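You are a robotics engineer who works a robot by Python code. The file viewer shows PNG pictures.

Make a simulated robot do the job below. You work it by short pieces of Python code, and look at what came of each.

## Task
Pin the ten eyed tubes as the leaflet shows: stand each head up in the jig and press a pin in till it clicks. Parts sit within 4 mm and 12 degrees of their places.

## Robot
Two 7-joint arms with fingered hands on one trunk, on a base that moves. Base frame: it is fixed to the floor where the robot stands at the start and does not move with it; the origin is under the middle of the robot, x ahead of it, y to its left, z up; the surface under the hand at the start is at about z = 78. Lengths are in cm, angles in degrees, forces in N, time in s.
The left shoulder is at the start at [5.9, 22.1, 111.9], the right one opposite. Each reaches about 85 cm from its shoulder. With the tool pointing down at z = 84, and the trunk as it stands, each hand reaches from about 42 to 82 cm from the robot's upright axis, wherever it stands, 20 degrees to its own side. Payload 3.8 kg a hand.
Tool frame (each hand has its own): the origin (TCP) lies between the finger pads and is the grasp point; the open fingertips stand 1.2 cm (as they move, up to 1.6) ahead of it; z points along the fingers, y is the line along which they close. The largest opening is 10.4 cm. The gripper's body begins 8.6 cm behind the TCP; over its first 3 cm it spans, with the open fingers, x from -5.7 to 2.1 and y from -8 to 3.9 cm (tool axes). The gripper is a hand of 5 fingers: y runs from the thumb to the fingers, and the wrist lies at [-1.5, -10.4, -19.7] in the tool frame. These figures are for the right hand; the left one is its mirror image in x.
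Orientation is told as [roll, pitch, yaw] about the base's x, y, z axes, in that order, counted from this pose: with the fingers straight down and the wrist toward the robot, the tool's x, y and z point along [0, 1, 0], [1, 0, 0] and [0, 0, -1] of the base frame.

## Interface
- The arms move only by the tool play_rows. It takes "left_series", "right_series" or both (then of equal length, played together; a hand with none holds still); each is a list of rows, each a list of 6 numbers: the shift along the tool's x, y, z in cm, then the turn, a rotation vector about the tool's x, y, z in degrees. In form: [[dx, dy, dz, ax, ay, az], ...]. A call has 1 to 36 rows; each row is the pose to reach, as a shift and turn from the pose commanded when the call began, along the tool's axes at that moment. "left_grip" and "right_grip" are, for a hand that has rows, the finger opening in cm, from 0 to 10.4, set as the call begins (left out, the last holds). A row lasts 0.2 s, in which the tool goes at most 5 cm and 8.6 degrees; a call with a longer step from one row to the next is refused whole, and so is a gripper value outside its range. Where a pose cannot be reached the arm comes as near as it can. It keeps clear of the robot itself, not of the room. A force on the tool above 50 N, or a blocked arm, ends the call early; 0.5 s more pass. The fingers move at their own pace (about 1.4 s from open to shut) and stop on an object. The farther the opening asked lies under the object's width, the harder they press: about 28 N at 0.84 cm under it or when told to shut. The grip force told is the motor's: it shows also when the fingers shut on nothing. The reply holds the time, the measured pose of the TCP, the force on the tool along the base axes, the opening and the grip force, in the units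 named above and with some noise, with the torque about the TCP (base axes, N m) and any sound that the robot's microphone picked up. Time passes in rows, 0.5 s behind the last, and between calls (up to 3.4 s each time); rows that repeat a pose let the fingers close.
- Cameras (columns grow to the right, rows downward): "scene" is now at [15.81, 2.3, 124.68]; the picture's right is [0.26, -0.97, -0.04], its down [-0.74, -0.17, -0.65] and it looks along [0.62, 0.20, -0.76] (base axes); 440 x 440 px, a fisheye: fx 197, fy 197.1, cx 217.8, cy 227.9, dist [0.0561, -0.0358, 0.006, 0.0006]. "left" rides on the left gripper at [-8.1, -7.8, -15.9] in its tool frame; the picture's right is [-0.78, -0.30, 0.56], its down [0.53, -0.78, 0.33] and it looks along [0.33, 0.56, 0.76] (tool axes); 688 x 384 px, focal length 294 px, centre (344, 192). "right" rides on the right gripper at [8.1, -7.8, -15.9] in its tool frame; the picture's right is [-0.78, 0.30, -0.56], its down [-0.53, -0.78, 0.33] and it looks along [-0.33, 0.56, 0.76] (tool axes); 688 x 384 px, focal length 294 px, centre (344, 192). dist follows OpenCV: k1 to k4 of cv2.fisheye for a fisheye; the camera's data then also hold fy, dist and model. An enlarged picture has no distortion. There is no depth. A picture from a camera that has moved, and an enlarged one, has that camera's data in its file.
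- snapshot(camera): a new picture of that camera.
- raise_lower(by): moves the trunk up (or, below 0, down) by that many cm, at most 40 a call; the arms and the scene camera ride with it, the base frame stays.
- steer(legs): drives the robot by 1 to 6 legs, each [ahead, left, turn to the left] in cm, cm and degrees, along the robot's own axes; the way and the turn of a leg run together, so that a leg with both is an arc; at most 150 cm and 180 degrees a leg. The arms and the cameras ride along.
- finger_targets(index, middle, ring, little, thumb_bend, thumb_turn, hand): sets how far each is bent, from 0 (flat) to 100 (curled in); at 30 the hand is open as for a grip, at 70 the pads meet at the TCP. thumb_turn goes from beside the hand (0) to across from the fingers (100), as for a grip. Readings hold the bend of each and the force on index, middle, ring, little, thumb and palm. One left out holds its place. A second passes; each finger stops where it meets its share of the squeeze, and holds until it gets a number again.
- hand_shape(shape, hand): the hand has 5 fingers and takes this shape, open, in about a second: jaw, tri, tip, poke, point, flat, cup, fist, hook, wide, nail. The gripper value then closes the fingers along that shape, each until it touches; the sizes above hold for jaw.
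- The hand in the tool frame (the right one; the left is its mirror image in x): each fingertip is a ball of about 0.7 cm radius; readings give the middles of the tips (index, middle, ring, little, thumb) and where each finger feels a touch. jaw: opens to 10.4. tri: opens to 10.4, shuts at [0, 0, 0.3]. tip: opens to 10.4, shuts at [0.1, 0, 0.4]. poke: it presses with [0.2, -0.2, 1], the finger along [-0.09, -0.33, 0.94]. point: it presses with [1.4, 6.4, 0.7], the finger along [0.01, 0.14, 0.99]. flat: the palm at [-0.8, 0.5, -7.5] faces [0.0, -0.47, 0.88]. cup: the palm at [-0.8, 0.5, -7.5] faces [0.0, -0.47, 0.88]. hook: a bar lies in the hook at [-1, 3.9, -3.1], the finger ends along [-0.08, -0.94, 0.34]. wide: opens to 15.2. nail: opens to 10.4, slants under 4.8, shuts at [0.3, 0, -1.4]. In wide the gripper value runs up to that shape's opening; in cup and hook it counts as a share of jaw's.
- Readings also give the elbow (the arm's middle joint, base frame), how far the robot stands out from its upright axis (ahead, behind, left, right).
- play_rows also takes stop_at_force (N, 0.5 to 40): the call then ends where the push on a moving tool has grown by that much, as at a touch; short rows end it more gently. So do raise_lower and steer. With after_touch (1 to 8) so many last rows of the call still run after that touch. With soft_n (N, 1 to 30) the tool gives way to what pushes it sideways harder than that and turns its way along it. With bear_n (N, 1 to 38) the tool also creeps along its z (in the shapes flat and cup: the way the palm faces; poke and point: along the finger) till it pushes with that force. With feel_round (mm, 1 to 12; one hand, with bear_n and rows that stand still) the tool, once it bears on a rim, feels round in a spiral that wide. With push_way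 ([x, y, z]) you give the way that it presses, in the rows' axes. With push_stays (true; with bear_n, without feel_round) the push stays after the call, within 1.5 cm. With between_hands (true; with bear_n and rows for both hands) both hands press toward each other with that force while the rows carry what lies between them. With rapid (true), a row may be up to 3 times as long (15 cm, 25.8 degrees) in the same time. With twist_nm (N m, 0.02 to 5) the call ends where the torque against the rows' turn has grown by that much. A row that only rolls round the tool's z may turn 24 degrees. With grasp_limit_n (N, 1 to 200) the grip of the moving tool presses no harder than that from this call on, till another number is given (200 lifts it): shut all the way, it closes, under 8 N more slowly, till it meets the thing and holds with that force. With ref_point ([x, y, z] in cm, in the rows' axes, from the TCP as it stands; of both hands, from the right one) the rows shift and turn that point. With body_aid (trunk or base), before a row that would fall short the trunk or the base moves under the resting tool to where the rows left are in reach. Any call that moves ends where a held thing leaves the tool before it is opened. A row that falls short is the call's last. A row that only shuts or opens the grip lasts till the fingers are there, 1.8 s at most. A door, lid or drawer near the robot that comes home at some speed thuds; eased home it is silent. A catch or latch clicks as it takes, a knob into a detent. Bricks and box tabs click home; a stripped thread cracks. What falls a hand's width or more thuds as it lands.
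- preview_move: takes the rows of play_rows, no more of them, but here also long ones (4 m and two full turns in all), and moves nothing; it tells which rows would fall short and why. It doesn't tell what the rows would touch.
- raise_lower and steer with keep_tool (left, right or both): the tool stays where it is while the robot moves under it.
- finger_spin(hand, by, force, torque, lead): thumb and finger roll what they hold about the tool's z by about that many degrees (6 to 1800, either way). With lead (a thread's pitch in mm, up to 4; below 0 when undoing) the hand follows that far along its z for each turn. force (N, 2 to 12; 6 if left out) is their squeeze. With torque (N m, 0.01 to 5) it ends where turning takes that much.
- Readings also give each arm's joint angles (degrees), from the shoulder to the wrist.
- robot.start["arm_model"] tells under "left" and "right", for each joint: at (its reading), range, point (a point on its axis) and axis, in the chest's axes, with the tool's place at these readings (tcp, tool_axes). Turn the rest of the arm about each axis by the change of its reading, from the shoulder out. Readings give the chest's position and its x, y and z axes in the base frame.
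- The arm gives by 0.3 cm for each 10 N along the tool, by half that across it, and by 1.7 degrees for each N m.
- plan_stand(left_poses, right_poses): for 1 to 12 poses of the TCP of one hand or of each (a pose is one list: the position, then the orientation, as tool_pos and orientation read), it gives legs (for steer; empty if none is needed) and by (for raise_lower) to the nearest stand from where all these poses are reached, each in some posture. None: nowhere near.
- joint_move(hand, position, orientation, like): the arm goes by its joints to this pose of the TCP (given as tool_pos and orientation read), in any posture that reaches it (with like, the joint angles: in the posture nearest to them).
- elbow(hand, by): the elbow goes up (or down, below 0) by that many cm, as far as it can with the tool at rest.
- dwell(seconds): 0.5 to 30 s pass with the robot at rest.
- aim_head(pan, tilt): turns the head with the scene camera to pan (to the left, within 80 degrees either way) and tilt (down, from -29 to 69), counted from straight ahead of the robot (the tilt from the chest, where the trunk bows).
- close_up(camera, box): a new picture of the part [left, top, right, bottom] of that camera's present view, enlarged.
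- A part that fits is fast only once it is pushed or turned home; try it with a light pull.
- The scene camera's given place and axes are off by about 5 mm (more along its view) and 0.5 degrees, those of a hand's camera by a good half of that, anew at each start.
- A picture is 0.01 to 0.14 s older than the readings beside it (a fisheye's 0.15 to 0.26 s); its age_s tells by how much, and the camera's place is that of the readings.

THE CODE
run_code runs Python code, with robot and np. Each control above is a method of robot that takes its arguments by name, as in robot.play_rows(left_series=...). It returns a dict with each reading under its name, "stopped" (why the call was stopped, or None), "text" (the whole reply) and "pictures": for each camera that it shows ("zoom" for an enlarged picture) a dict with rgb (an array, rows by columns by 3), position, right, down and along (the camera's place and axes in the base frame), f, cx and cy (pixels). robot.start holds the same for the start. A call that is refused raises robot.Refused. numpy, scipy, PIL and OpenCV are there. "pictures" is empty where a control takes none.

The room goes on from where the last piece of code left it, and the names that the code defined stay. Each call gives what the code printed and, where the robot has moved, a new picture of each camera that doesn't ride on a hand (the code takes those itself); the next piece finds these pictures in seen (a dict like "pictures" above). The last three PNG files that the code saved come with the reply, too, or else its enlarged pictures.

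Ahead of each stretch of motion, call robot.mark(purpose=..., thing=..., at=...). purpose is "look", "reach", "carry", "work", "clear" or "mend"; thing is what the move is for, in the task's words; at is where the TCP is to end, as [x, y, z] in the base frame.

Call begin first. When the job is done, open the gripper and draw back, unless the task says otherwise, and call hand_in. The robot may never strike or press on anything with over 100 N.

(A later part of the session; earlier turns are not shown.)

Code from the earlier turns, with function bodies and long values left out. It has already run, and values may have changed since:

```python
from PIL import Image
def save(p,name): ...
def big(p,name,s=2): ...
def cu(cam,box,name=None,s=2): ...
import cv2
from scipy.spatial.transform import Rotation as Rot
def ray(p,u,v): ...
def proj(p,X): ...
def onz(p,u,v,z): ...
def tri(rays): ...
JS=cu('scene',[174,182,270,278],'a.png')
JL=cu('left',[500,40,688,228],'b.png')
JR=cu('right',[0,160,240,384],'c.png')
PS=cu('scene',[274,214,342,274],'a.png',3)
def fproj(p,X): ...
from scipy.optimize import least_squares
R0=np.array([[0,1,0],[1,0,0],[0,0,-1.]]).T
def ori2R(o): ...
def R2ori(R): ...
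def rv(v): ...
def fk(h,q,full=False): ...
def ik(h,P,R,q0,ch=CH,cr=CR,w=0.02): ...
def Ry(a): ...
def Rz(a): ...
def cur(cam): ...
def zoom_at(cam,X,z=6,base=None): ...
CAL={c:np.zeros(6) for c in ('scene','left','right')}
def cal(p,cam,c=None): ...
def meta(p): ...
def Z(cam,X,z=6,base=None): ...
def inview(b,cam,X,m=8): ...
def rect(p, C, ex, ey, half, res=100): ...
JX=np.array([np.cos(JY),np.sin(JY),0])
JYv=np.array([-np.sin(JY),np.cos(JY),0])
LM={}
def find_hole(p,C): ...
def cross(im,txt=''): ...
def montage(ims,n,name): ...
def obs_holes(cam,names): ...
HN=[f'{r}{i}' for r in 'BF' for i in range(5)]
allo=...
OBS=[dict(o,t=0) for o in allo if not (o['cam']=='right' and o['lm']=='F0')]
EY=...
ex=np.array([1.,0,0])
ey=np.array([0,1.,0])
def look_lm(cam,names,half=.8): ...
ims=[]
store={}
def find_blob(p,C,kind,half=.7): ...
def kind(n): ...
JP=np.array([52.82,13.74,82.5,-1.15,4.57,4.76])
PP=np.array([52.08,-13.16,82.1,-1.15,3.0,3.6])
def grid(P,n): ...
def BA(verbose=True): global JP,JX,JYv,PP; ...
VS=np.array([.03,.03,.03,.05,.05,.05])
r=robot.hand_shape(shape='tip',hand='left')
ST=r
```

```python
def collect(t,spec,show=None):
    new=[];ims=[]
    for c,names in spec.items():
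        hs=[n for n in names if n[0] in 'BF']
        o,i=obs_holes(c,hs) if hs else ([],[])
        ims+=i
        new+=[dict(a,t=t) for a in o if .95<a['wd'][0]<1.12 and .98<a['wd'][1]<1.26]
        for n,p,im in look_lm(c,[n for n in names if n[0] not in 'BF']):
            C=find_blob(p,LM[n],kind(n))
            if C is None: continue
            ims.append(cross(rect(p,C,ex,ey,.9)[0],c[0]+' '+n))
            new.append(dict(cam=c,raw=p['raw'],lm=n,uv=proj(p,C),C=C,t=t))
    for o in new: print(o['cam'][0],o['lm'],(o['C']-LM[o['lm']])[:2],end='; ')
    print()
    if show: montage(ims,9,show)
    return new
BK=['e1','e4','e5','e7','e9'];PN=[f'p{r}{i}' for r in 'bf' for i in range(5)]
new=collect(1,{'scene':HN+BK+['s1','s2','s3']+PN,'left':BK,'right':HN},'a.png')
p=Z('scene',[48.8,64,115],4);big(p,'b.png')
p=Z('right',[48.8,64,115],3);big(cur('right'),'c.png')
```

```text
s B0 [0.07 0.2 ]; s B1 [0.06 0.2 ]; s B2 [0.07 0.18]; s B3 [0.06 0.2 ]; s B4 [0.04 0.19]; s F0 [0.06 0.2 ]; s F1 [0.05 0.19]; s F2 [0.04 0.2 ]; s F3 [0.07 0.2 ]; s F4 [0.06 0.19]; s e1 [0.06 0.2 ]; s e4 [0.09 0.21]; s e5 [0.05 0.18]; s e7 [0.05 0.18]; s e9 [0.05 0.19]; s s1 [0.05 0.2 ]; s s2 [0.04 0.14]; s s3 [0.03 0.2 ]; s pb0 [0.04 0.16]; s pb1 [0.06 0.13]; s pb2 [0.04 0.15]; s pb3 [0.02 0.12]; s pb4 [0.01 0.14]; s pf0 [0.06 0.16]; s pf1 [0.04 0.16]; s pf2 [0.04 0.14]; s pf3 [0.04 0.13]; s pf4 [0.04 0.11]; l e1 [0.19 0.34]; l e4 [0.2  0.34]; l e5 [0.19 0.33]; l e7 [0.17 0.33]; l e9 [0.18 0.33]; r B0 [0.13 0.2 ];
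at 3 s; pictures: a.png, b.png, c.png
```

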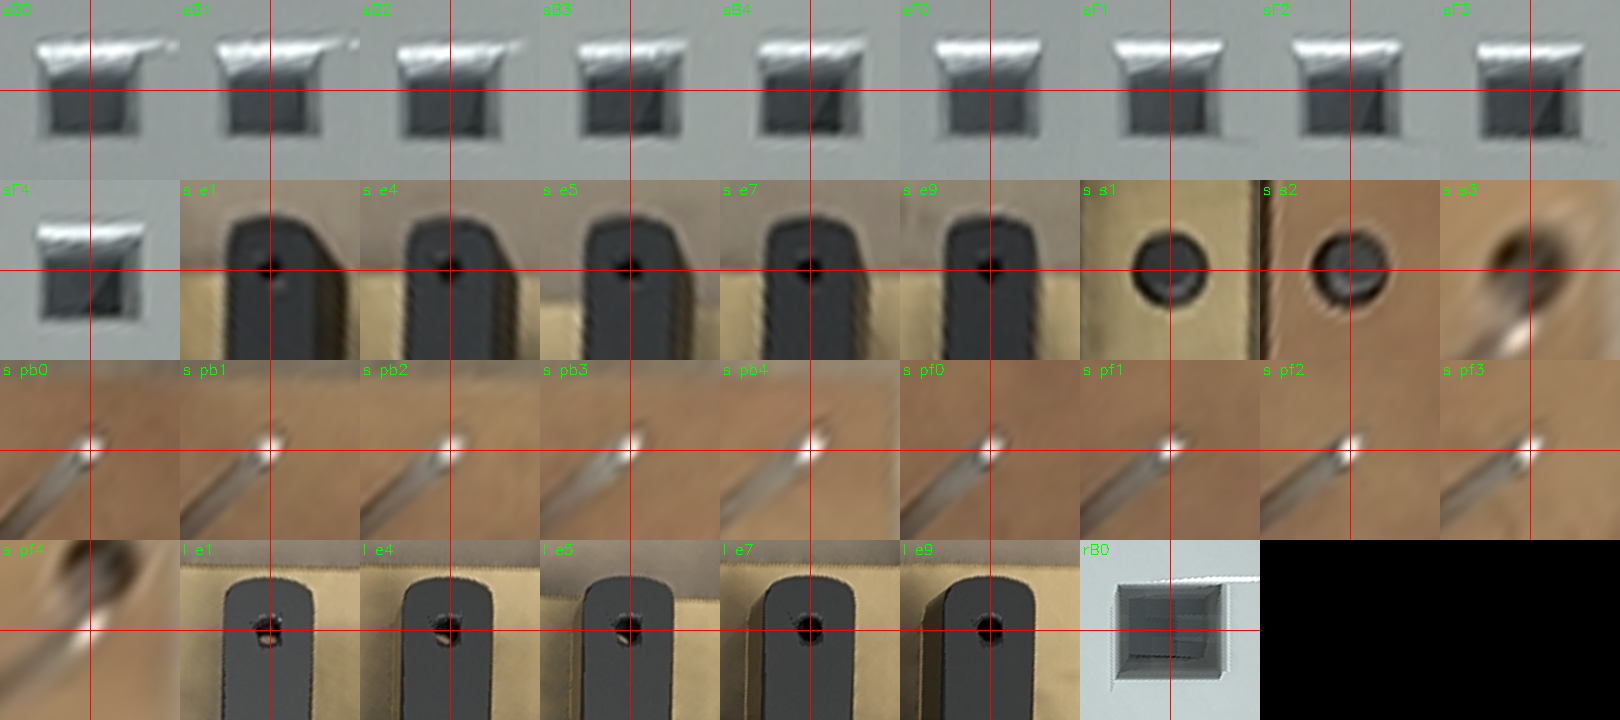

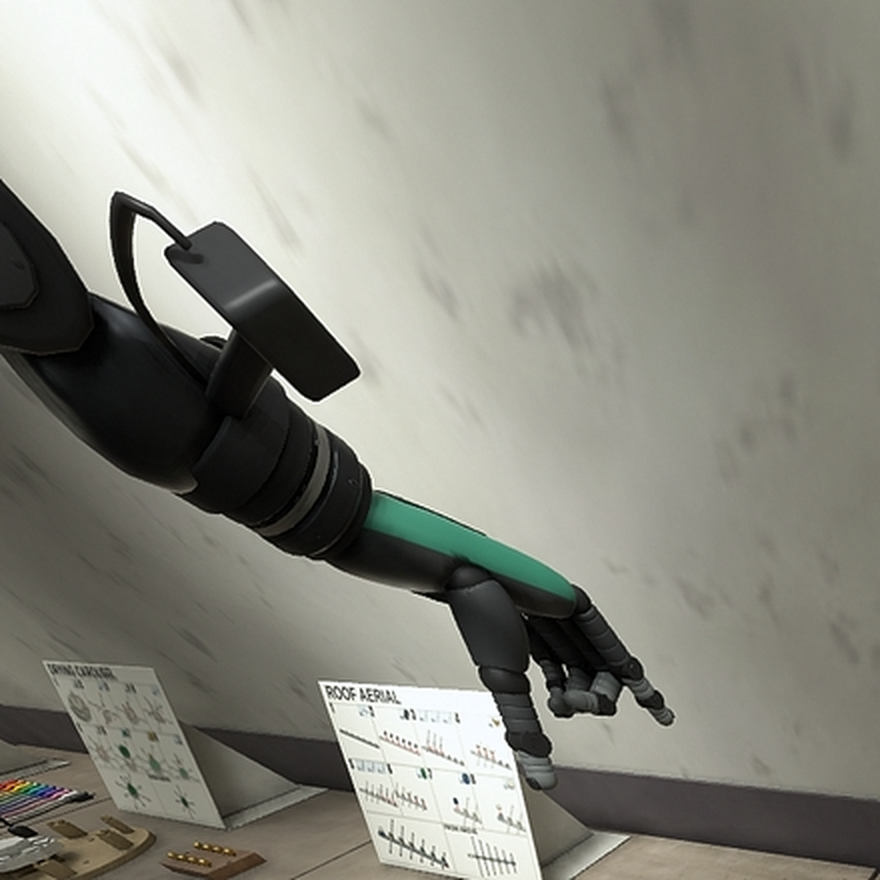

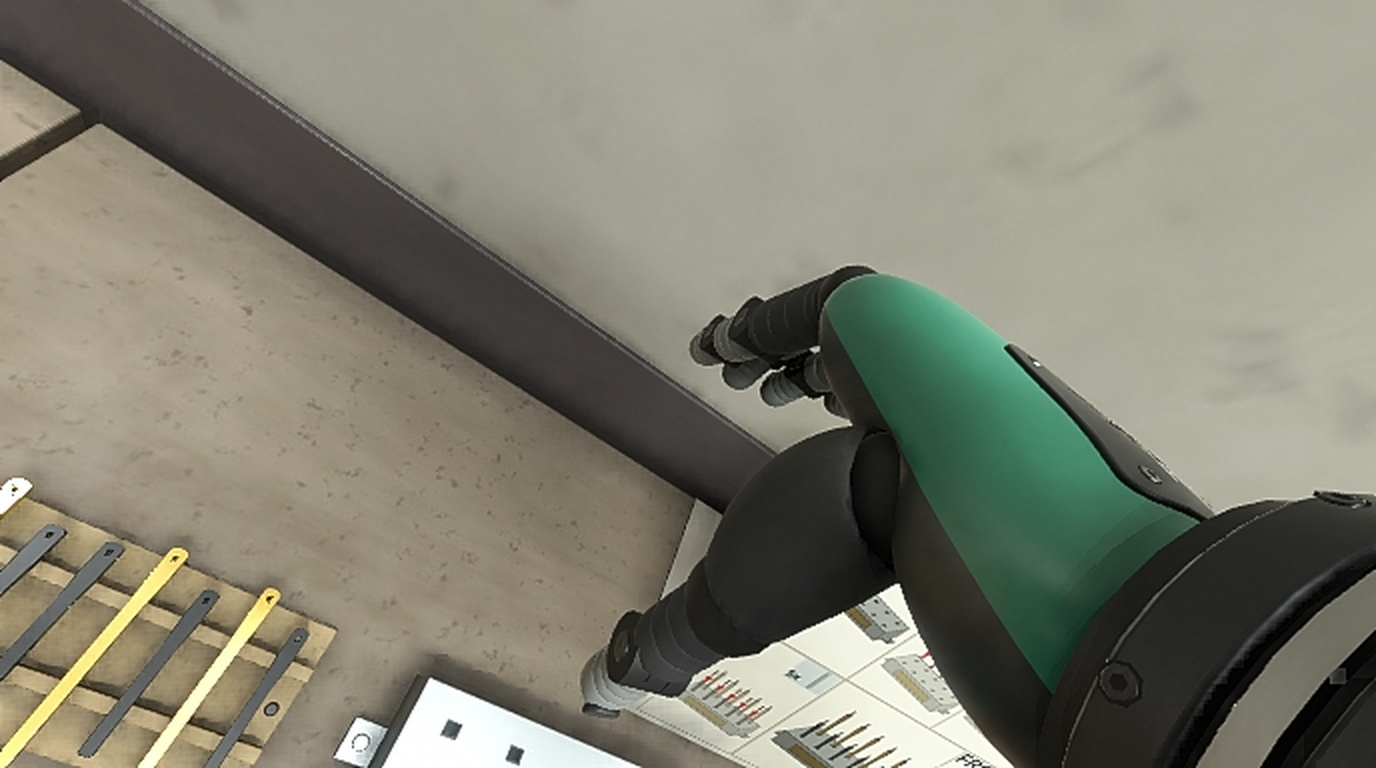

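```python
OBS+=new
OBS+=collect(1,{'right':['e4','e5','e7','e9','s1']})
def BA(verbose=True):
    global JP,PP,JX,JYv,OD
    free=sorted({o['lm'] for o in OBS if o['lm'][0] not in 'BFp'})
    views=sorted({(o['cam'],o['t']) for o in OBS});vi={v:i for i,v in enumerate(views)}
    cams=('scene','left','right');nf=len(free)
    x0=np.r_[np.concatenate([CAL[c] for c in cams]),JP,PP,np.concatenate([LM[n] for n in free]),np.zeros(6*len(views)),OD]
    Ms=[]
    for o in OBS:
        r=o['raw'];M=np.stack([r['right'],r['down'],r['along']],1).astype(float);U,_,Vt=np.linalg.svd(M);Ms.append(U@Vt)
    Ms=np.array(Ms);pos=np.array([o['raw']['position'] for o in OBS])
    xy=np.array([(o['uv']-np.array([o['raw']['cx'],o['raw']['cy']]))/o['raw']['f'] for o in OBS])
    dirs=np.c_[xy,np.ones(len(xy))];dirs/=np.linalg.norm(dirs,axis=1)[:,None]
    ci=np.array([cams.index(o['cam']) for o in OBS]);vv=np.array([vi[o['cam'],o['t']] for o in OBS])
    t0=np.array([o['t']==0 for o in OBS])
    sig=np.array([o.get('sig',.035 if o['cam']=='scene' else .025) for o in OBS])
    names=sorted({o['lm'] for o in OBS});li=np.array([names.index(o['lm']) for o in OBS])
    def unpack(x):
        L={}
        for n in names:
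            L[n]=grid(x[18:24],n) if n[0] in'BF' else grid(x[24:30],n) if n[0]=='p' else x[30+3*free.index(n):33+3*free.index(n)]
        return L
    def res(x,raw=False):
        L=unpack(x);X=np.array([L[n] for n in names])[li]
        V=x[30+3*nf:-3].reshape(-1,6)
        X[t0]=X[t0]@Rz(x[-1]).T+np.r_[x[-3:-1],0]
        c=x[:18].reshape(3,6)[ci]+V[vv]
        d=np.einsum('nij,nj->ni',Ms@Rot.from_rotvec(np.radians(c[:,3:])).as_matrix(),dirs)
        o=pos+np.einsum('nij,nj->ni',Ms,c[:,:3])
        w=X-o;e=w-d*(w*d).sum(1)[:,None]
        if raw: return e
        pr=np.r_[x[:6]/[.4,.4,.6,.4,.4,.4],x[6:12]/[.2,.2,.3,.25,.25,.25],x[12:18]/[.2,.2,.3,.25,.25,.25],(V/VS).ravel(),(x[30:30+3*nf]-x0[30:30+3*nf])/2,(x[18:30]-x0[18:30])/2,x[-3:]/[.3,.3,.2]]
        return np.r_[(e/sig[:,None]).ravel(),pr]
    s=least_squares(res,x0,loss='soft_l1',f_scale=2.5);x=s.x
    for k,c in enumerate(cams): CAL[c]=x[6*k:6*k+6].copy()
    JP=x[18:24].copy();PP=x[24:30].copy();OD=x[-3:].copy()
    LM.update(unpack(x))
    for r in 'BF':
        for i in range(5): LM[f'{r}{i}']=grid(JP,f'{r}{i}');LM[f'p{r.lower()}{i}']=grid(PP,f'p{r.lower()}{i}')
    a=np.radians(JP[3]);JX=np.array([np.cos(a),np.sin(a),0]);JYv=np.array([-np.sin(a),np.cos(a),0])
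    e=res(x,True)
    if verbose:
        sd=np.sqrt(np.diag(np.linalg.inv(s.jac.T@s.jac)))
        for k,c in enumerate(cams): print(c,CAL[c],'+-',sd[6*k:6*k+6])
        print('jig',JP,'+-',sd[18:24]);print('pins',PP,'+-',sd[24:30]);print('odo',OD)
        V=x[30+3*nf:-3].reshape(-1,6)
        for v in views: print(v,'rms %.3f'%np.sqrt((e[vv==vi[v]]**2).sum(1).mean()),(vv==vi[v]).sum(),V[vi[v]])
    return e
OD=np.zeros(3)
e=BA()
print({n:LM[n] for n in BK+['s1']})
zt=np.mean([LM[n][2] for n in BK]);print(zt)
def gridim(im,C,half,res,step=1):
    im=np.ascontiguousarray(im.copy())
    for x in np.arange(np.ceil(C[0]-half[0]),C[0]+half[0],step):
        i=int((C[0]+half[0]-x)*res);cv2.line(im,(0,i),(14,i),(255,0,0),1);cv2.putText(im,f'{x:.0f}',(16,i+4),0,.4,(255,0,0),1)
    for y in np.arange(np.ceil(C[1]-half[1]),C[1]+half[1],step):
        j=int((C[1]+half[1]-y)*res);cv2.line(im,(j,0),(j,14),(255,0,0),1);cv2.putText(im,f'{y:.0f}',(j-8,26),0,.4,(255,0,0),1)
    return im
C=[53.5,46,zt]
p=Z('left',C,2.2);im=rect(p,C,ex,ey,(7,15),50)[0];Image.fromarray(gridim(im,C,(7,15),50)).save('a.png')
p=Z('scene',C,4);im=rect(p,C,ex,ey,(7,15),50)[0];Image.fromarray(gridim(im,C,(7,15),50)).save('b.png')
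```

```text
r e4 [0.11 0.06]; r e5 [0.09 0.09]; r e7 [0.1  0.16]; r e9 [0.14 0.04]; r s1 [0.13 0.12]; 
scene [ 0.03  0.04  0.07 -0.03 -0.26 -0.36] +- [0.19 0.24 0.23 0.19 0.13 0.14]
left [-0.    0.07 -0.16  0.01  0.16  0.12] +- [0.16 0.17 0.19 0.18 0.14 0.15]
right [ 0.04 -0.04  0.14  0.01 -0.04  0.12] +- [0.16 0.16 0.19 0.2  0.16 0.16]
jig [52.86 13.99 82.37 -1.26  4.56  4.76] +- [0.21 0.24 0.33 0.17 0.03 0.03]
pins [ 52.22 -12.79  82.13  -1.3    2.98   3.59] +- [0.24 0.4  0.34 0.2  0.02 0.03]
odo [-0.09 -0.24  0.04]
('left', 0) rms 0.011 14 [-0.02  0.    0.01 -0.   -0.05  0.01]
('left', 1) rms 0.009 5 [ 0.02 -0.   -0.01  0.    0.06 -0.  ]
('right', 0) rms 0.011 13 [ 0.    0.01  0.02 -0.    0.02 -0.02]
('right', 1) rms 0.039 6 [-0.   -0.01 -0.02  0.   -0.03  0.02]
('scene', 0) rms 0.015 28 [-0.    0.   -0.01 -0.02  0.   -0.01]
('scene', 1) rms 0.013 28 [ 0.   -0.    0.01  0.02 -0.01  0.01]
{'e1': array([57.47, 55.03, 80.5 ]), 'e4': array([57.28, 46.99, 80.53]), 'e5': array([57.56, 44.33, 80.5 ]), 'e7': array([57.13, 38.98, 80.49]), 'e9': array([57.03, 33.58, 80.47]), 's1': array([53.27, 32.65, 78.97])}
80.49580407702891
at 3 s; pictures: a.png, b.png
```

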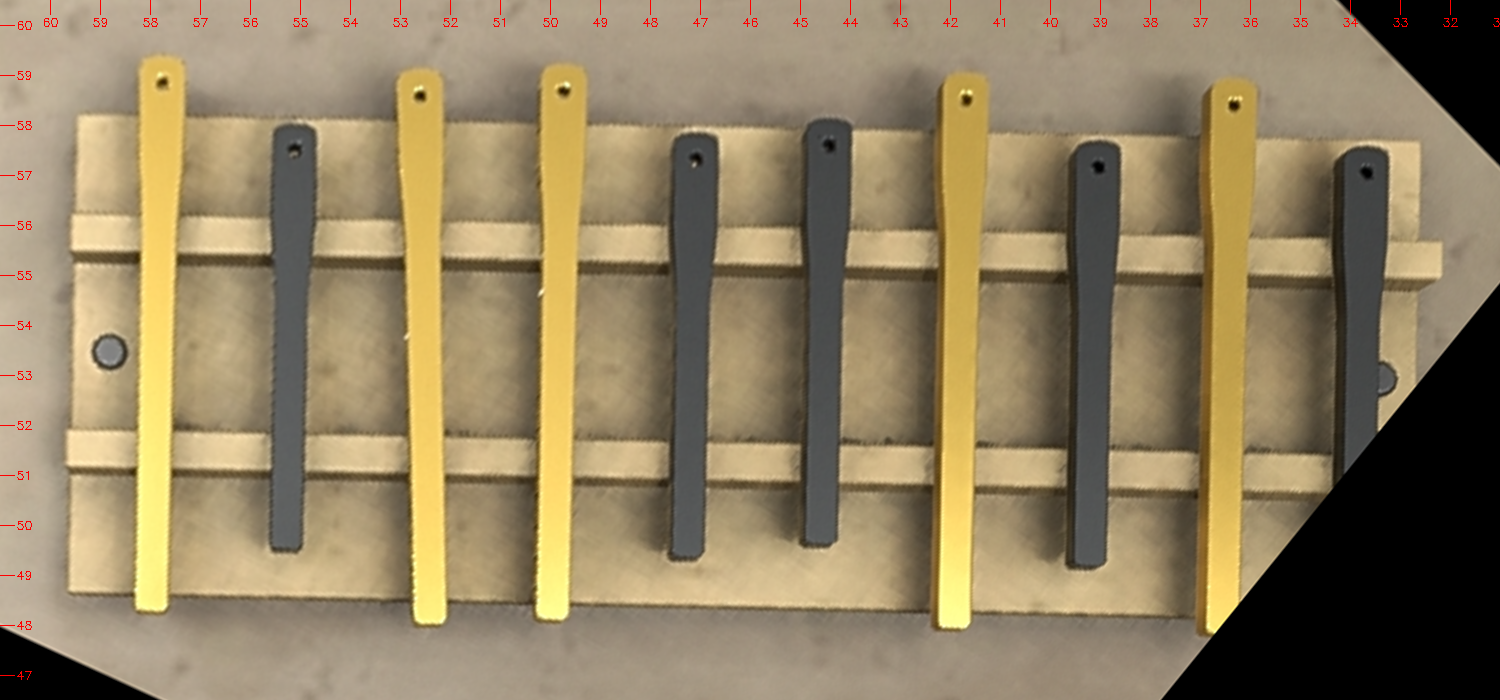

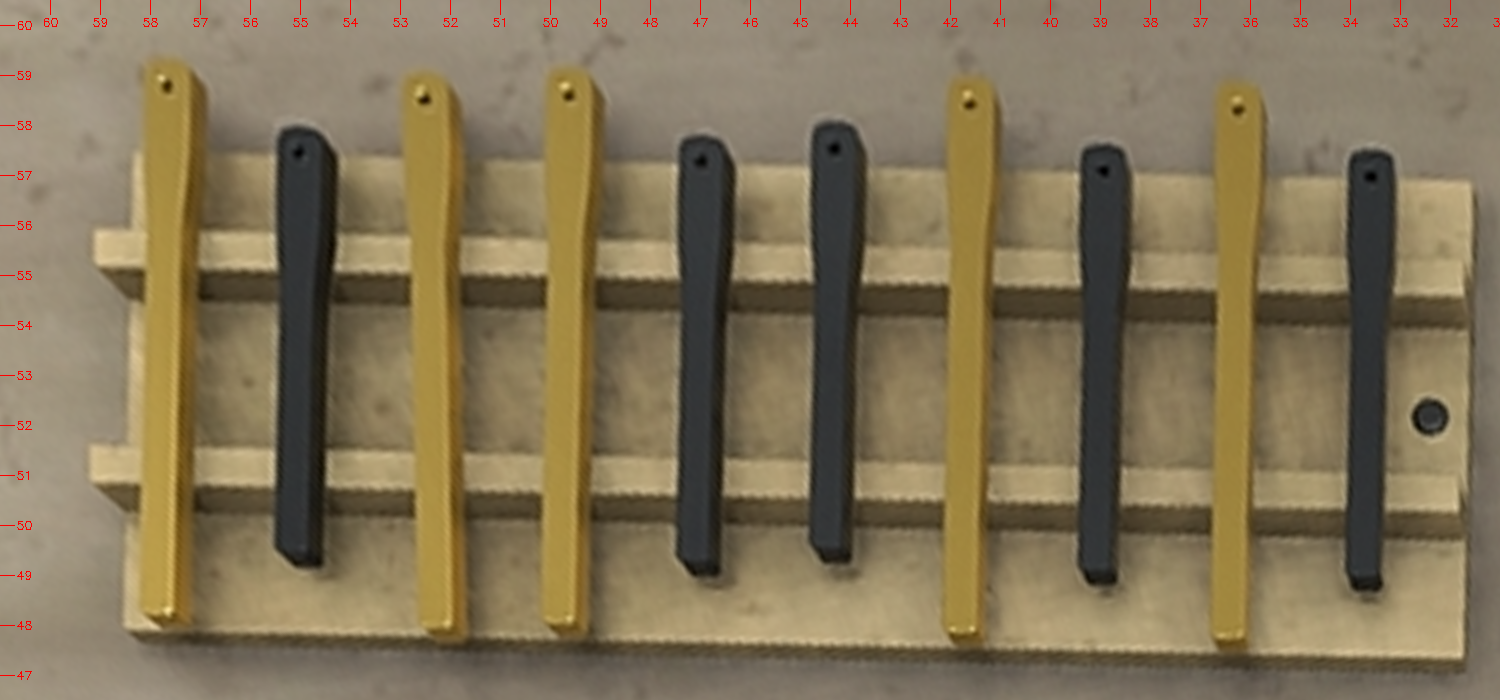

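```python
from scipy.interpolate import PchipInterpolator, CubicSpline
from scipy.spatial.transform import RotationSpline, Slerp
TT={0:((58.88,57.76),(48.3,57.96)),1:((57.52,55.12),(49.54,55.28)),2:((58.62,52.6),(48.04,52.4)),3:((58.7,49.72),(48.12,49.94)),4:((57.34,47.08),(49.38,47.24)),5:((57.62,44.42),(49.64,44.58)),6:((58.54,41.68),(47.96,41.92)),7:((57.18,39.04),(49.2,39.22)),8:((58.44,36.32),(47.86,36.52)),9:((57.06,33.66),(49.08,33.82))}
TT={k:np.array(v)-[.04,.07] for k,v in TT.items()}
def meas(h,r=None):
    r=r or ST
    return np.array(r[h+'_tool_pos'],float),ori2R(r[h+'_orientation'])
CMD={h:meas(h) for h in('left','right')}
CMD['left']=(CMD['left'][0],Rz(-.05)@R0);CMD['right']=(CMD['right'][0],R0.copy())
def torows(h,poses):
    P0,Rr=CMD[h]
    return [[float(v) for v in np.r_[Rr.T@(P-P0),np.degrees(Rot.from_matrix(Rr.T@R).as_rotvec())]] for P,R in poses]
def path(h,wps,vl=4.0,va=7.0,ramp=2.5,start=None,n=None):
    # smooth path through the waypoints [(P,R)], eased at both ends
    pts=[start or CMD[h]]+list(wps)
    P=np.array([p for p,_ in pts]);Rr=pts[0][1]
    W=np.array([np.degrees(Rot.from_matrix(R@Rr.T).as_rotvec()) for _,R in pts])
    d=np.maximum(np.linalg.norm(np.diff(P,axis=0),axis=1)/vl,np.linalg.norm(np.diff(W,axis=0),axis=1)/va)+1e-6
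    s=np.r_[0,np.cumsum(d**.75)]
    f=PchipInterpolator(s,np.c_[P,W]);ss=np.linspace(0,s[-1],600);Y=f(ss)
    dd=np.maximum(np.linalg.norm(np.diff(Y[:,:3],axis=0),axis=1)/vl,np.linalg.norm(np.diff(Y[:,3:],axis=0),axis=1)/va)+1e-9
    c=np.r_[0,np.cumsum(dd)];L=c[-1]
    N=n or int(np.ceil(L+min(ramp,max(1.,L*1.2))))
    tt=np.linspace(0,N,1000);ra=min(N/2,max(N-L,.5))
    v=np.minimum(1,np.minimum(tt/ra,(N-tt)/ra));u=np.r_[0,np.cumsum((v[1:]+v[:-1])/2)];u=u/u[-1]*L
    Y=f(np.interp(np.interp(np.arange(1,N+1),tt,u),c,ss))
    return [(y[:3],rv(y[3:])@Rr) for y in Y]
def brief(r,h):
    P,R=meas(h,r);Pc,Rc=CMD[h]
    print(f"t={r['time']} {h} pos {P} err {P-Pc} rot {np.degrees(Rot.from_matrix(R@Rc.T).as_rotvec())} F {r[h+'_ft_force']} M {r[h+'_moment']} w {r[h+'_gripper_width']} g {r[h+'_grip_force']} stopped {r['stopped']}")
    known=('left_','right_','time','trunk','robot x','stands','chest','head')
    for l in r['text'].split('\n'):
        if not l.startswith(known) or 'mean' in l: print('   >',l)
def play(left=None,right=None,**kw):
    global ST
    a={}
    if left: a['left_series']=torows('left',left)
    if right: a['right_series']=torows('right',right)
    r=robot.play_rows(**a,**kw);ST=r
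    for h,ps in (('left',left),('right',right)):
        if ps:
            CMD[h]=meas(h,r) if (r['stopped'] or 'bear_n' in kw or 'soft_n' in kw) else (np.array(ps[-1][0]),np.array(ps[-1][1]))
            brief(r,h)
    return r
def prev(h,poses):
    r=robot.preview_move(**{h+'_series':torows(h,poses)});print(len(poses),r['text'])
AL=22.;PINCH=np.array([-.1,0,.4]);TH=.55
def tube_grasp(k,al=None):
    al=AL if al is None else al
    e,f=TT[k];u=(e-f)/np.linalg.norm(e-f);psi=np.degrees(np.arctan2(u[1],u[0]))
    gx=54.1+.022*(e[1]-46)
    s=(gx-f[0])/u[0];G=np.r_[f+u*s,zt-TH/2]
    R=Rz(psi)@Ry(al)@Rz(-90)@R0
    return G-R@PINCH,R,s
P,R,s=tube_grasp(8);print(P,s)
pa=path('left',[(P+[0,2,10],Rz(10)@R),(P+[0,0,3.5],R)])
prev('left',pa)
for p,r_ in pa: print(p,R2ori(r_))
```

```text
[54.13 36.33 80.55] 6.066583643609513
17 every row is in reach
left fingertips at the last pose, as now bent (base frame): [[53.8, 30.5, 83.8], [56.6, 36.6, 87.8], [58.4, 37.0, 87.9], [59.7, 37.1, 87.9], [54.1, 42.2, 83.8]]
[ 48.91  63.63 111.45] [-0.33  0.19 -1.04]
[ 49.16  62.57 111.03] [-1.32  0.72 -4.  ]
[ 49.59  60.82 110.27] [-3.01  1.49 -8.97]
[ 50.14  58.54 109.2 ] [ -5.26   2.29 -15.51]
[ 50.7   56.24 108.01] [ -7.56   2.84 -22.2 ]
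[ 51.24  53.95 106.7 ] [ -9.84   3.14 -28.93]
[ 51.77  51.69 105.26] [-12.05   3.21 -35.7 ]
[ 52.28  49.46 103.66] [-14.16   3.05 -42.49]
[ 52.76  47.28 101.9 ] [-16.12   2.7  -49.3 ]
[53.2  45.15 99.94] [-17.89   2.19 -56.13]
[53.59 43.09 97.76] [-19.43   1.57 -62.97]
[53.9  41.14 95.3 ] [-20.69   0.91 -69.85]
[54.09 39.34 92.5 ] [-21.62   0.3  -76.76]
[54.13 37.78 89.27] [-22.14  -0.12 -83.58]
[54.13 36.86 86.41] [-22.17  -0.16 -88.04]
[54.13 36.45 84.65] [-22.06  -0.06 -90.35]
[54.13 36.33 84.05] [-22.     0.   -91.08]
at 3 s; pictures: scene
```

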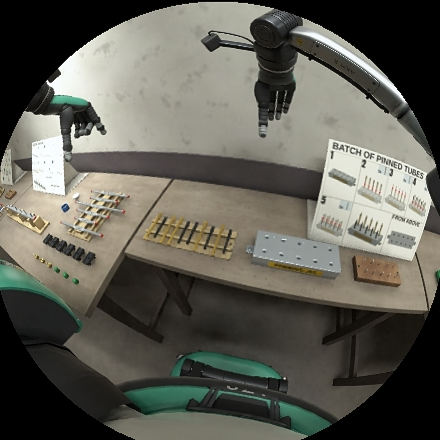

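```python
robot.mark(purpose='reach',thing='brass tube',at=[float(v) for v in P])
r=play(left=pa,left_grip=1.3)
print(r['left_fingertips'],r['left_joint angles'],r['chest position'])
big(cur('left'),'a.png')
big(Z('left',P+[0,0,1],3),'b.png')
big(Z('scene',P+[0,0,2],6),'c.png')
```

```text
t=7.6 left pos [54.22 36.41 83.86] err [ 0.09  0.08 -0.19] rot [0.   0.3  0.28] F [0.4, -0.2, -0.1] M [0.0, 0.0, 0.01] w 1.12 g 0.1 stopped None
   > left joints allow a turn about the tool's z of: [40.0, -220.0]
[[-0.03, 1.33, 0.37], [0.88, -0.38, -4.67], [2.46, -0.66, -5.6], [3.72, -0.87, -6.17], [0.01, -1.31, 0.35]] [59.3, 28.8, -39.2, 73.9, 91.0, -101.5, -49.7] [7.1, 23.4, 112.65]
at 8 s; pictures: scene, a.png, b.png, c.png
```

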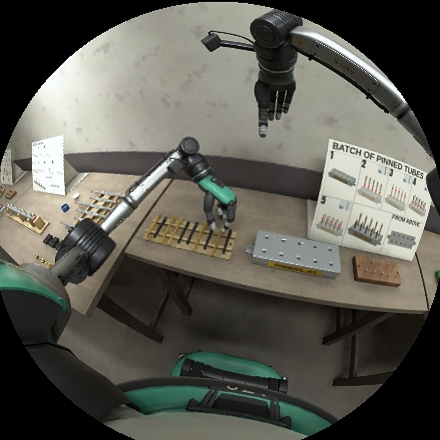

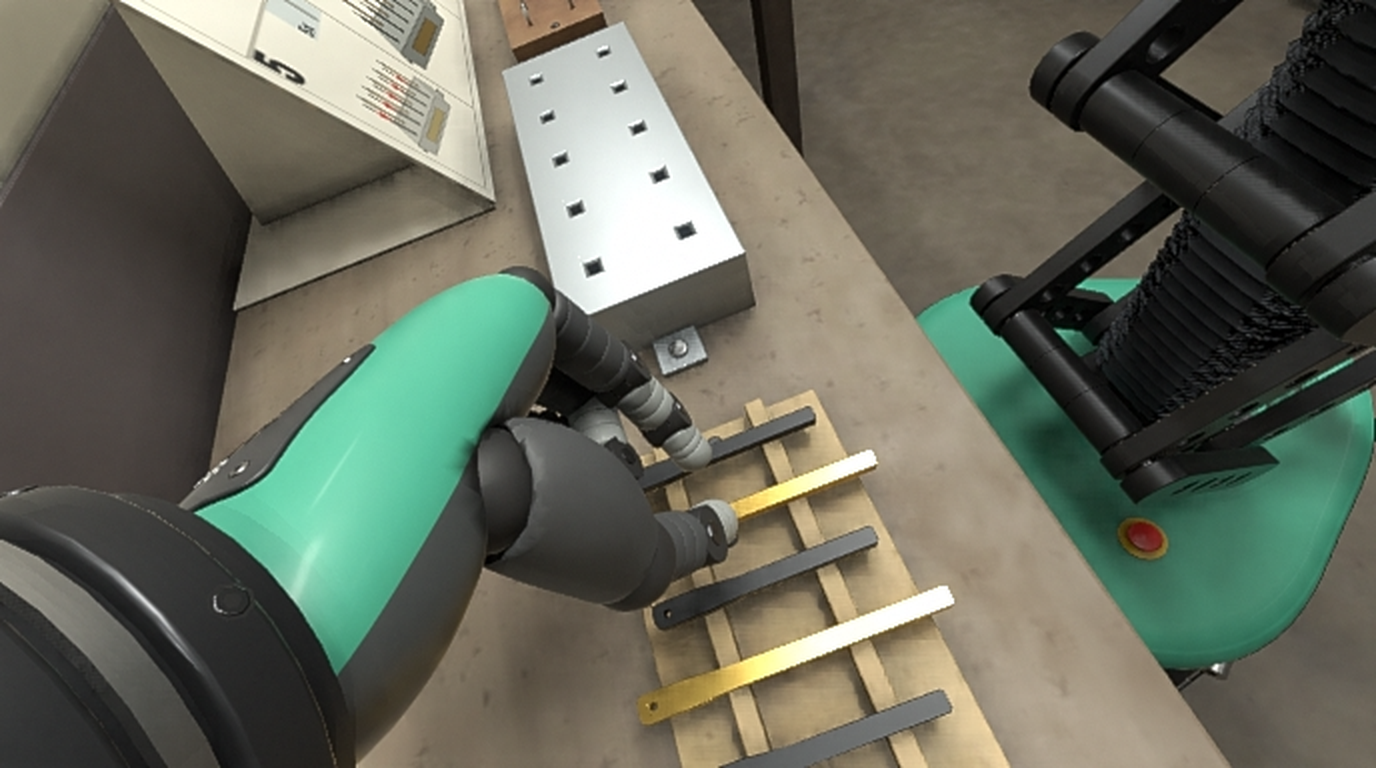

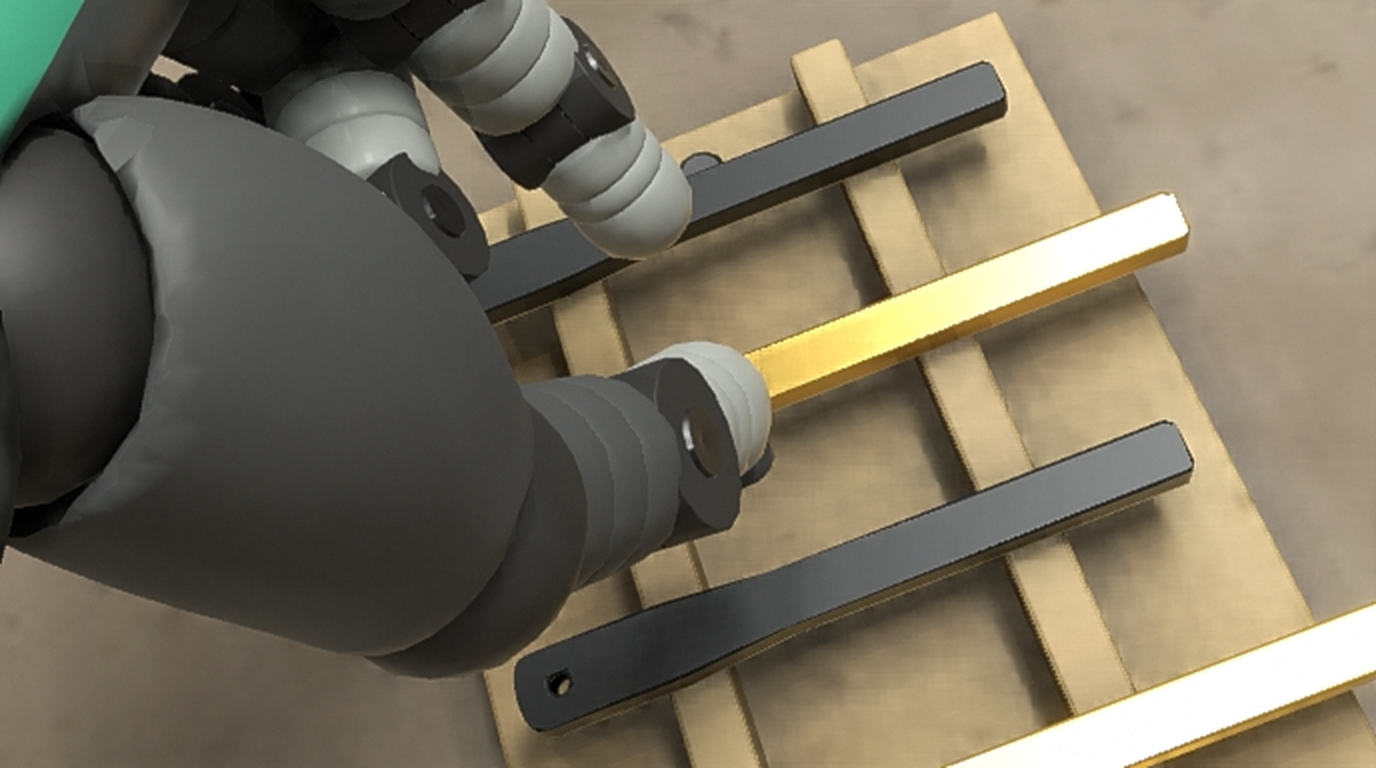

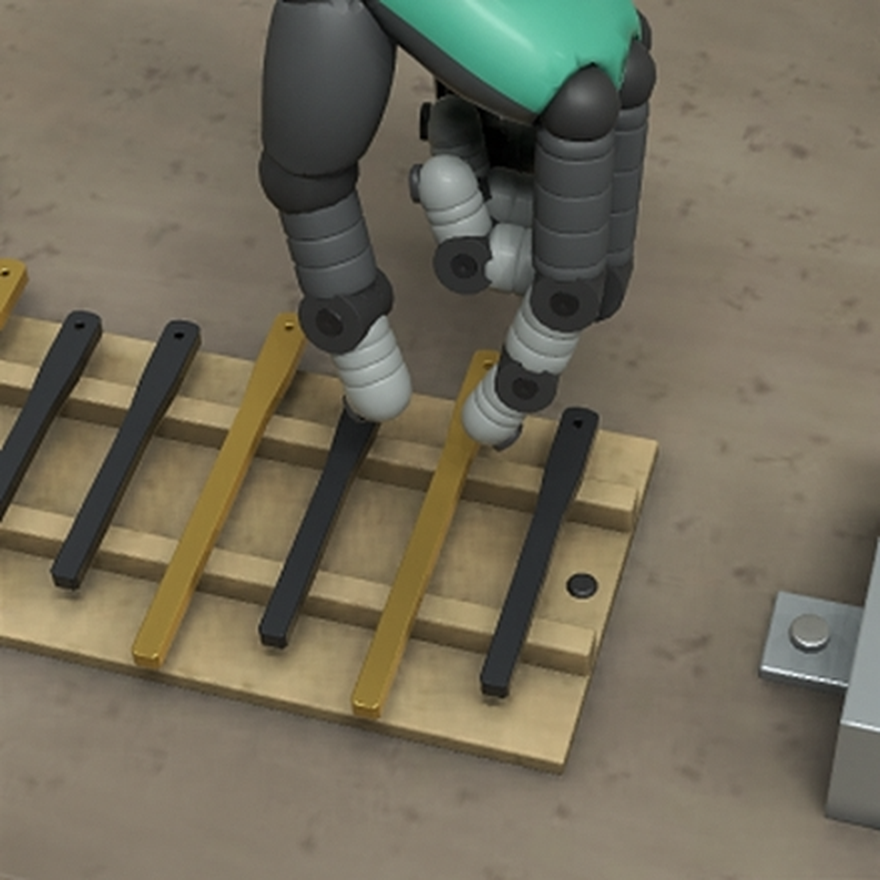

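```python
new=collect(2,{'left':HN+['e7','s2','pb0','pf0']},'a.png')
def toolcam(p,h,r=None):
    P,R=meas(h,r);return R.T@(np.array(p['position'])-P),R.T@np.stack([p['right'],p['down'],p['along']],1)
print(toolcam(cur('left'),'left'))
def draw(p,pts=(),lines=(),circles=(),s=2,name=None):
    im=cv2.resize(np.asarray(p['rgb']).astype(np.uint8),None,fx=s,fy=s,interpolation=cv2.INTER_CUBIC)
    f=lambda X: tuple(np.round((proj(p,X)*s-.5)*16).astype(int))
    for X in pts: cv2.circle(im,f(X),32,(255,0,0),-1,cv2.LINE_AA,4)
    for A,B in lines: cv2.line(im,f(A),f(B),(255,0,0),1,cv2.LINE_AA,4)
    for X,rad in circles:
        d=X-p['position'];n=d/np.linalg.norm(d);a=np.cross(n,[0,0,1]);a/=np.linalg.norm(a);b=np.cross(n,a)
        for t in np.radians(np.arange(0,360,6)): cv2.circle(im,f(X+rad*(a*np.cos(t)+b*np.sin(t))),12,(255,0,0),-1,cv2.LINE_AA,4)
    if name: Image.fromarray(im).save(name)
    return im
def tips(h,r=None):
    r=r or ST;P,R=meas(h,r);T=np.array(r[h+'_fingertips']);return P+T[[0,4]]@R.T
T=tips('left')
draw(Z('left',T.mean(0),6),circles=[(t,.7) for t in T],name='b.png')
draw(Z('scene',T.mean(0),12),circles=[(t,.7) for t in T],name='c.png');
```

```text
l B0 [-0.26 -0.05]; l B1 [-0.25 -0.04]; l B2 [-0.25 -0.01]; l B3 [-0.24  0.03]; l B4 [-0.24  0.06]; l F0 [-0.19 -0.08]; l F1 [-0.19 -0.06]; l F2 [-0.19 -0.04]; l F3 [-0.2 -0. ]; l F4 [-0.19  0.02]; l e7 [-0.23 -0.25]; l s2 [-0.19 -0.  ]; 
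(array([ -8.21,  -7.74, -16.04]), array([[-0.78,  0.54,  0.33],
       [-0.3 , -0.78,  0.56],
       [ 0.56,  0.33,  0.76]]))
at 8 s; pictures: a.png, b.png, c.png
```

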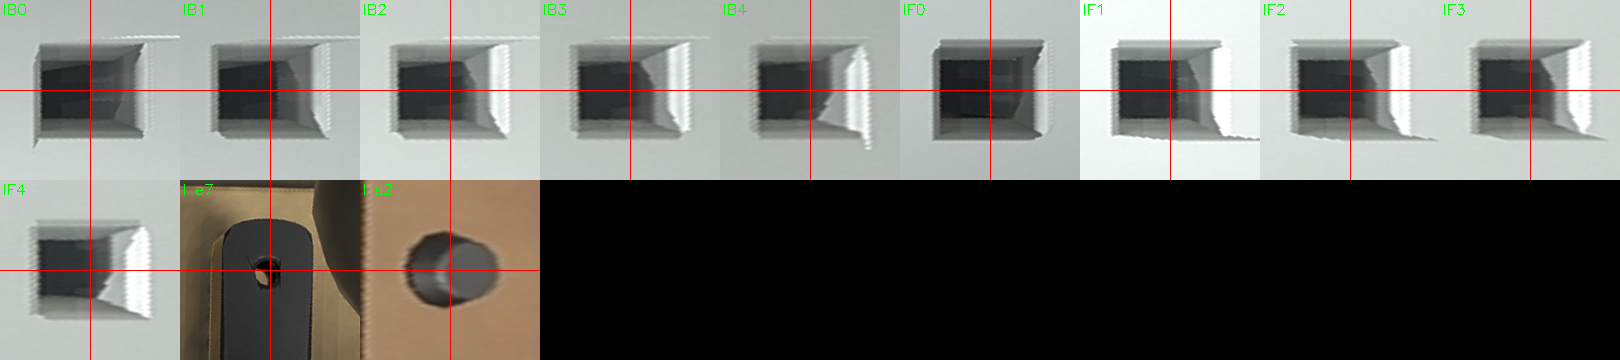

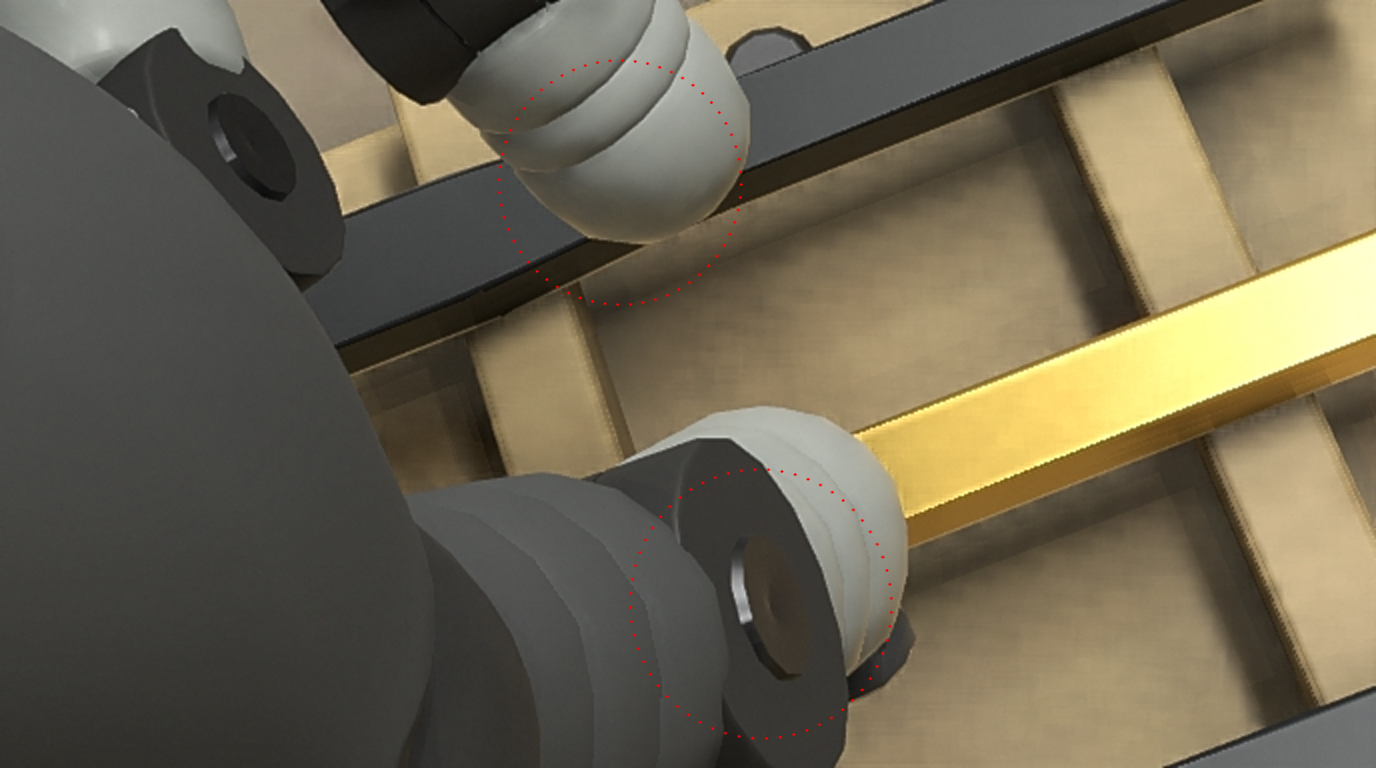

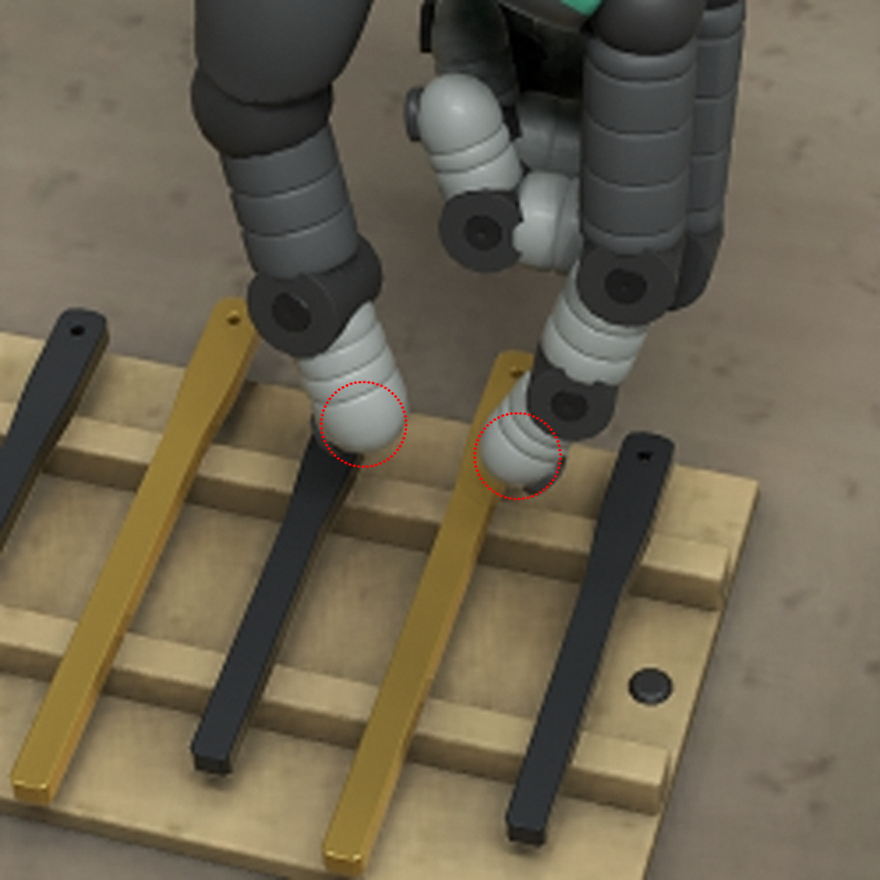

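```python
for i in range(4):
    r=robot.snapshot(camera='left');p=r['pictures']['left']
    print(list(r.keys()),r['text'][:300],p['position'],np.round(p['along'],4),p['age_s'])
with np.printoptions(precision=4):
    print(p['along'],p['right'])
print(ST['text'])
```

```text
['stopped', 'text', 'taken', 'pictures'] taken [ 52.82  44.17 101.82] [ 0.01 -0.56 -0.83] 0.031
['stopped', 'text', 'taken', 'pictures'] taken [ 52.82  44.17 101.82] [ 0.01 -0.56 -0.83] 0.031
['stopped', 'text', 'taken', 'pictures'] taken [ 52.82  44.17 101.82] [ 0.01 -0.56 -0.83] 0.031
['stopped', 'text', 'taken', 'pictures'] taken [ 52.82  44.17 101.82] [ 0.01 -0.56 -0.83] 0.031
[ 0.0133 -0.5554 -0.8315] [-0.9247  0.3097 -0.2216]
time: 7.6
left_tool_pos: [54.22, 36.41, 83.86]
left_orientation: [-22.3, 0.0, -90.8]
left_ft_force: [0.4, -0.2, -0.1]
left_moment: [0.0, 0.0, 0.01]
left_gripper_width: 1.12
left_grip_force: 0.1
left_shape: tip
left_bend: [64.0, 93.0, 95.0, 96.0, 65.0, 100.0]
left_finger forces: [0.1, 0.0, 0.0, 0.0, 0.0, 0.1]
left_fingertips: [[-0.03, 1.33, 0.37], [0.88, -0.38, -4.67], [2.46, -0.66, -5.6], [3.72, -0.87, -6.17], [0.01, -1.31, 0.35]]
left_joint angles: [59.3, 28.8, -39.2, 73.9, 91.0, -101.5, -49.7]
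left_elbow: [32.66, 57.74, 96.51]
right_tool_pos: [63.9, 27.29, 109.77]
right_orientation: [-0.1, 0.0, 0.1]
right_ft_force: [1.1, 0.0, 0.5]
right_moment: [0.0, 0.01, 0.03]
right_gripper_width: 10.37
right_grip_force: 0.1
right_shape: jaw
right_bend: [30.0, 30.0, 30.0, 30.0, 30.0, 97.0]
right_finger forces: [0.0, 0.1, 0.0, 0.0, 0.0, 0.0]
right_fingertips: [[0.59, 5.81, 0.27], [-1.05, 5.93, 0.39], [-2.77, 5.92, 0.0], [-4.23, 5.66, -1.86], [0.1, -5.91, 0.19]]
right_joint angles: [109.5, 11.2, -72.5, 77.6, -118.8, 94.6, -119.0]
right_elbow: [39.63, -1.7, 117.79]
left joints allow a turn about the tool's z of: [40.0, -220.0]
trunk travel left (down, up): [-20.0, 25.6]
robot x, y, heading: [4.82, 23.08, 0.0]
stands out: [66.4, 36.2, 42.3, 35.6]
chest position: [7.1, 23.4, 112.65]
chest axes: [[0.9851, 0.0001, -0.1722], [-0.0001, 1.0, 0.0], [0.1722, 0.0001, 0.9851]]
head pan, tilt: [15.0, 39.5]
at 8 s; pictures: none, as the robot has not moved
```

```python
with np.printoptions(precision=4):
    for h in ('left','right'):
        print(h,toolcam(cur(h),h))
    for o in OBS:
        if o['cam']=='right' and o['lm']=='B0': print(o['t'],o['raw']['position'],o['raw']['along'])
    print(cur('right')['position'],cur('right')['along'])
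    print(toolcam(JL,'left',robot.start),toolcam(JR,'right',robot.start))
    print(cur('scene')['position'],cur('scene')['along'],[o['raw']['position'] for o in OBS if o['cam']=='scene' and o['lm']=='B0'])
```

```text
left (array([ -8.2104,  -7.7397, -16.0445]), array([[-0.7754,  0.5354,  0.335 ],
       [-0.2968, -0.777 ,  0.5552],
       [ 0.5575,  0.331 ,  0.7613]]))
right (array([  8.026,  -7.796, -15.824]), array([[-0.7783, -0.532 , -0.3337],
       [ 0.2947, -0.7788,  0.5537],
       [-0.5544,  0.3324,  0.763 ]]))
0 [ 50.89  11.99 125.87] [ 0.5559 -0.3343 -0.7611]
1 [ 56.07  35.33 125.59] [ 0.5544 -0.3341 -0.7622]
[ 56.09  35.33 125.58] [ 0.5543 -0.3341 -0.7624]
(array([ -8.2138,  -7.8957, -16.02  ]), array([[-0.7758,  0.5338,  0.3364],
       [-0.295 , -0.7781,  0.5545],
       [ 0.5577,  0.331 ,  0.7612]])) (array([  7.9858,  -7.926 , -16.054 ]), array([[-0.7792, -0.5304, -0.3339],
       [ 0.2921, -0.7787,  0.5553],
       [-0.5545,  0.335 ,  0.7617]]))
[ 20.86  25.69 124.68] [ 0.6241  0.1999 -0.7553] [array([ 15.81,   2.3 , 124.68]), array([ 20.84,  25.69, 124.68])]
at 8 s; pictures: none, as the robot has not moved
```

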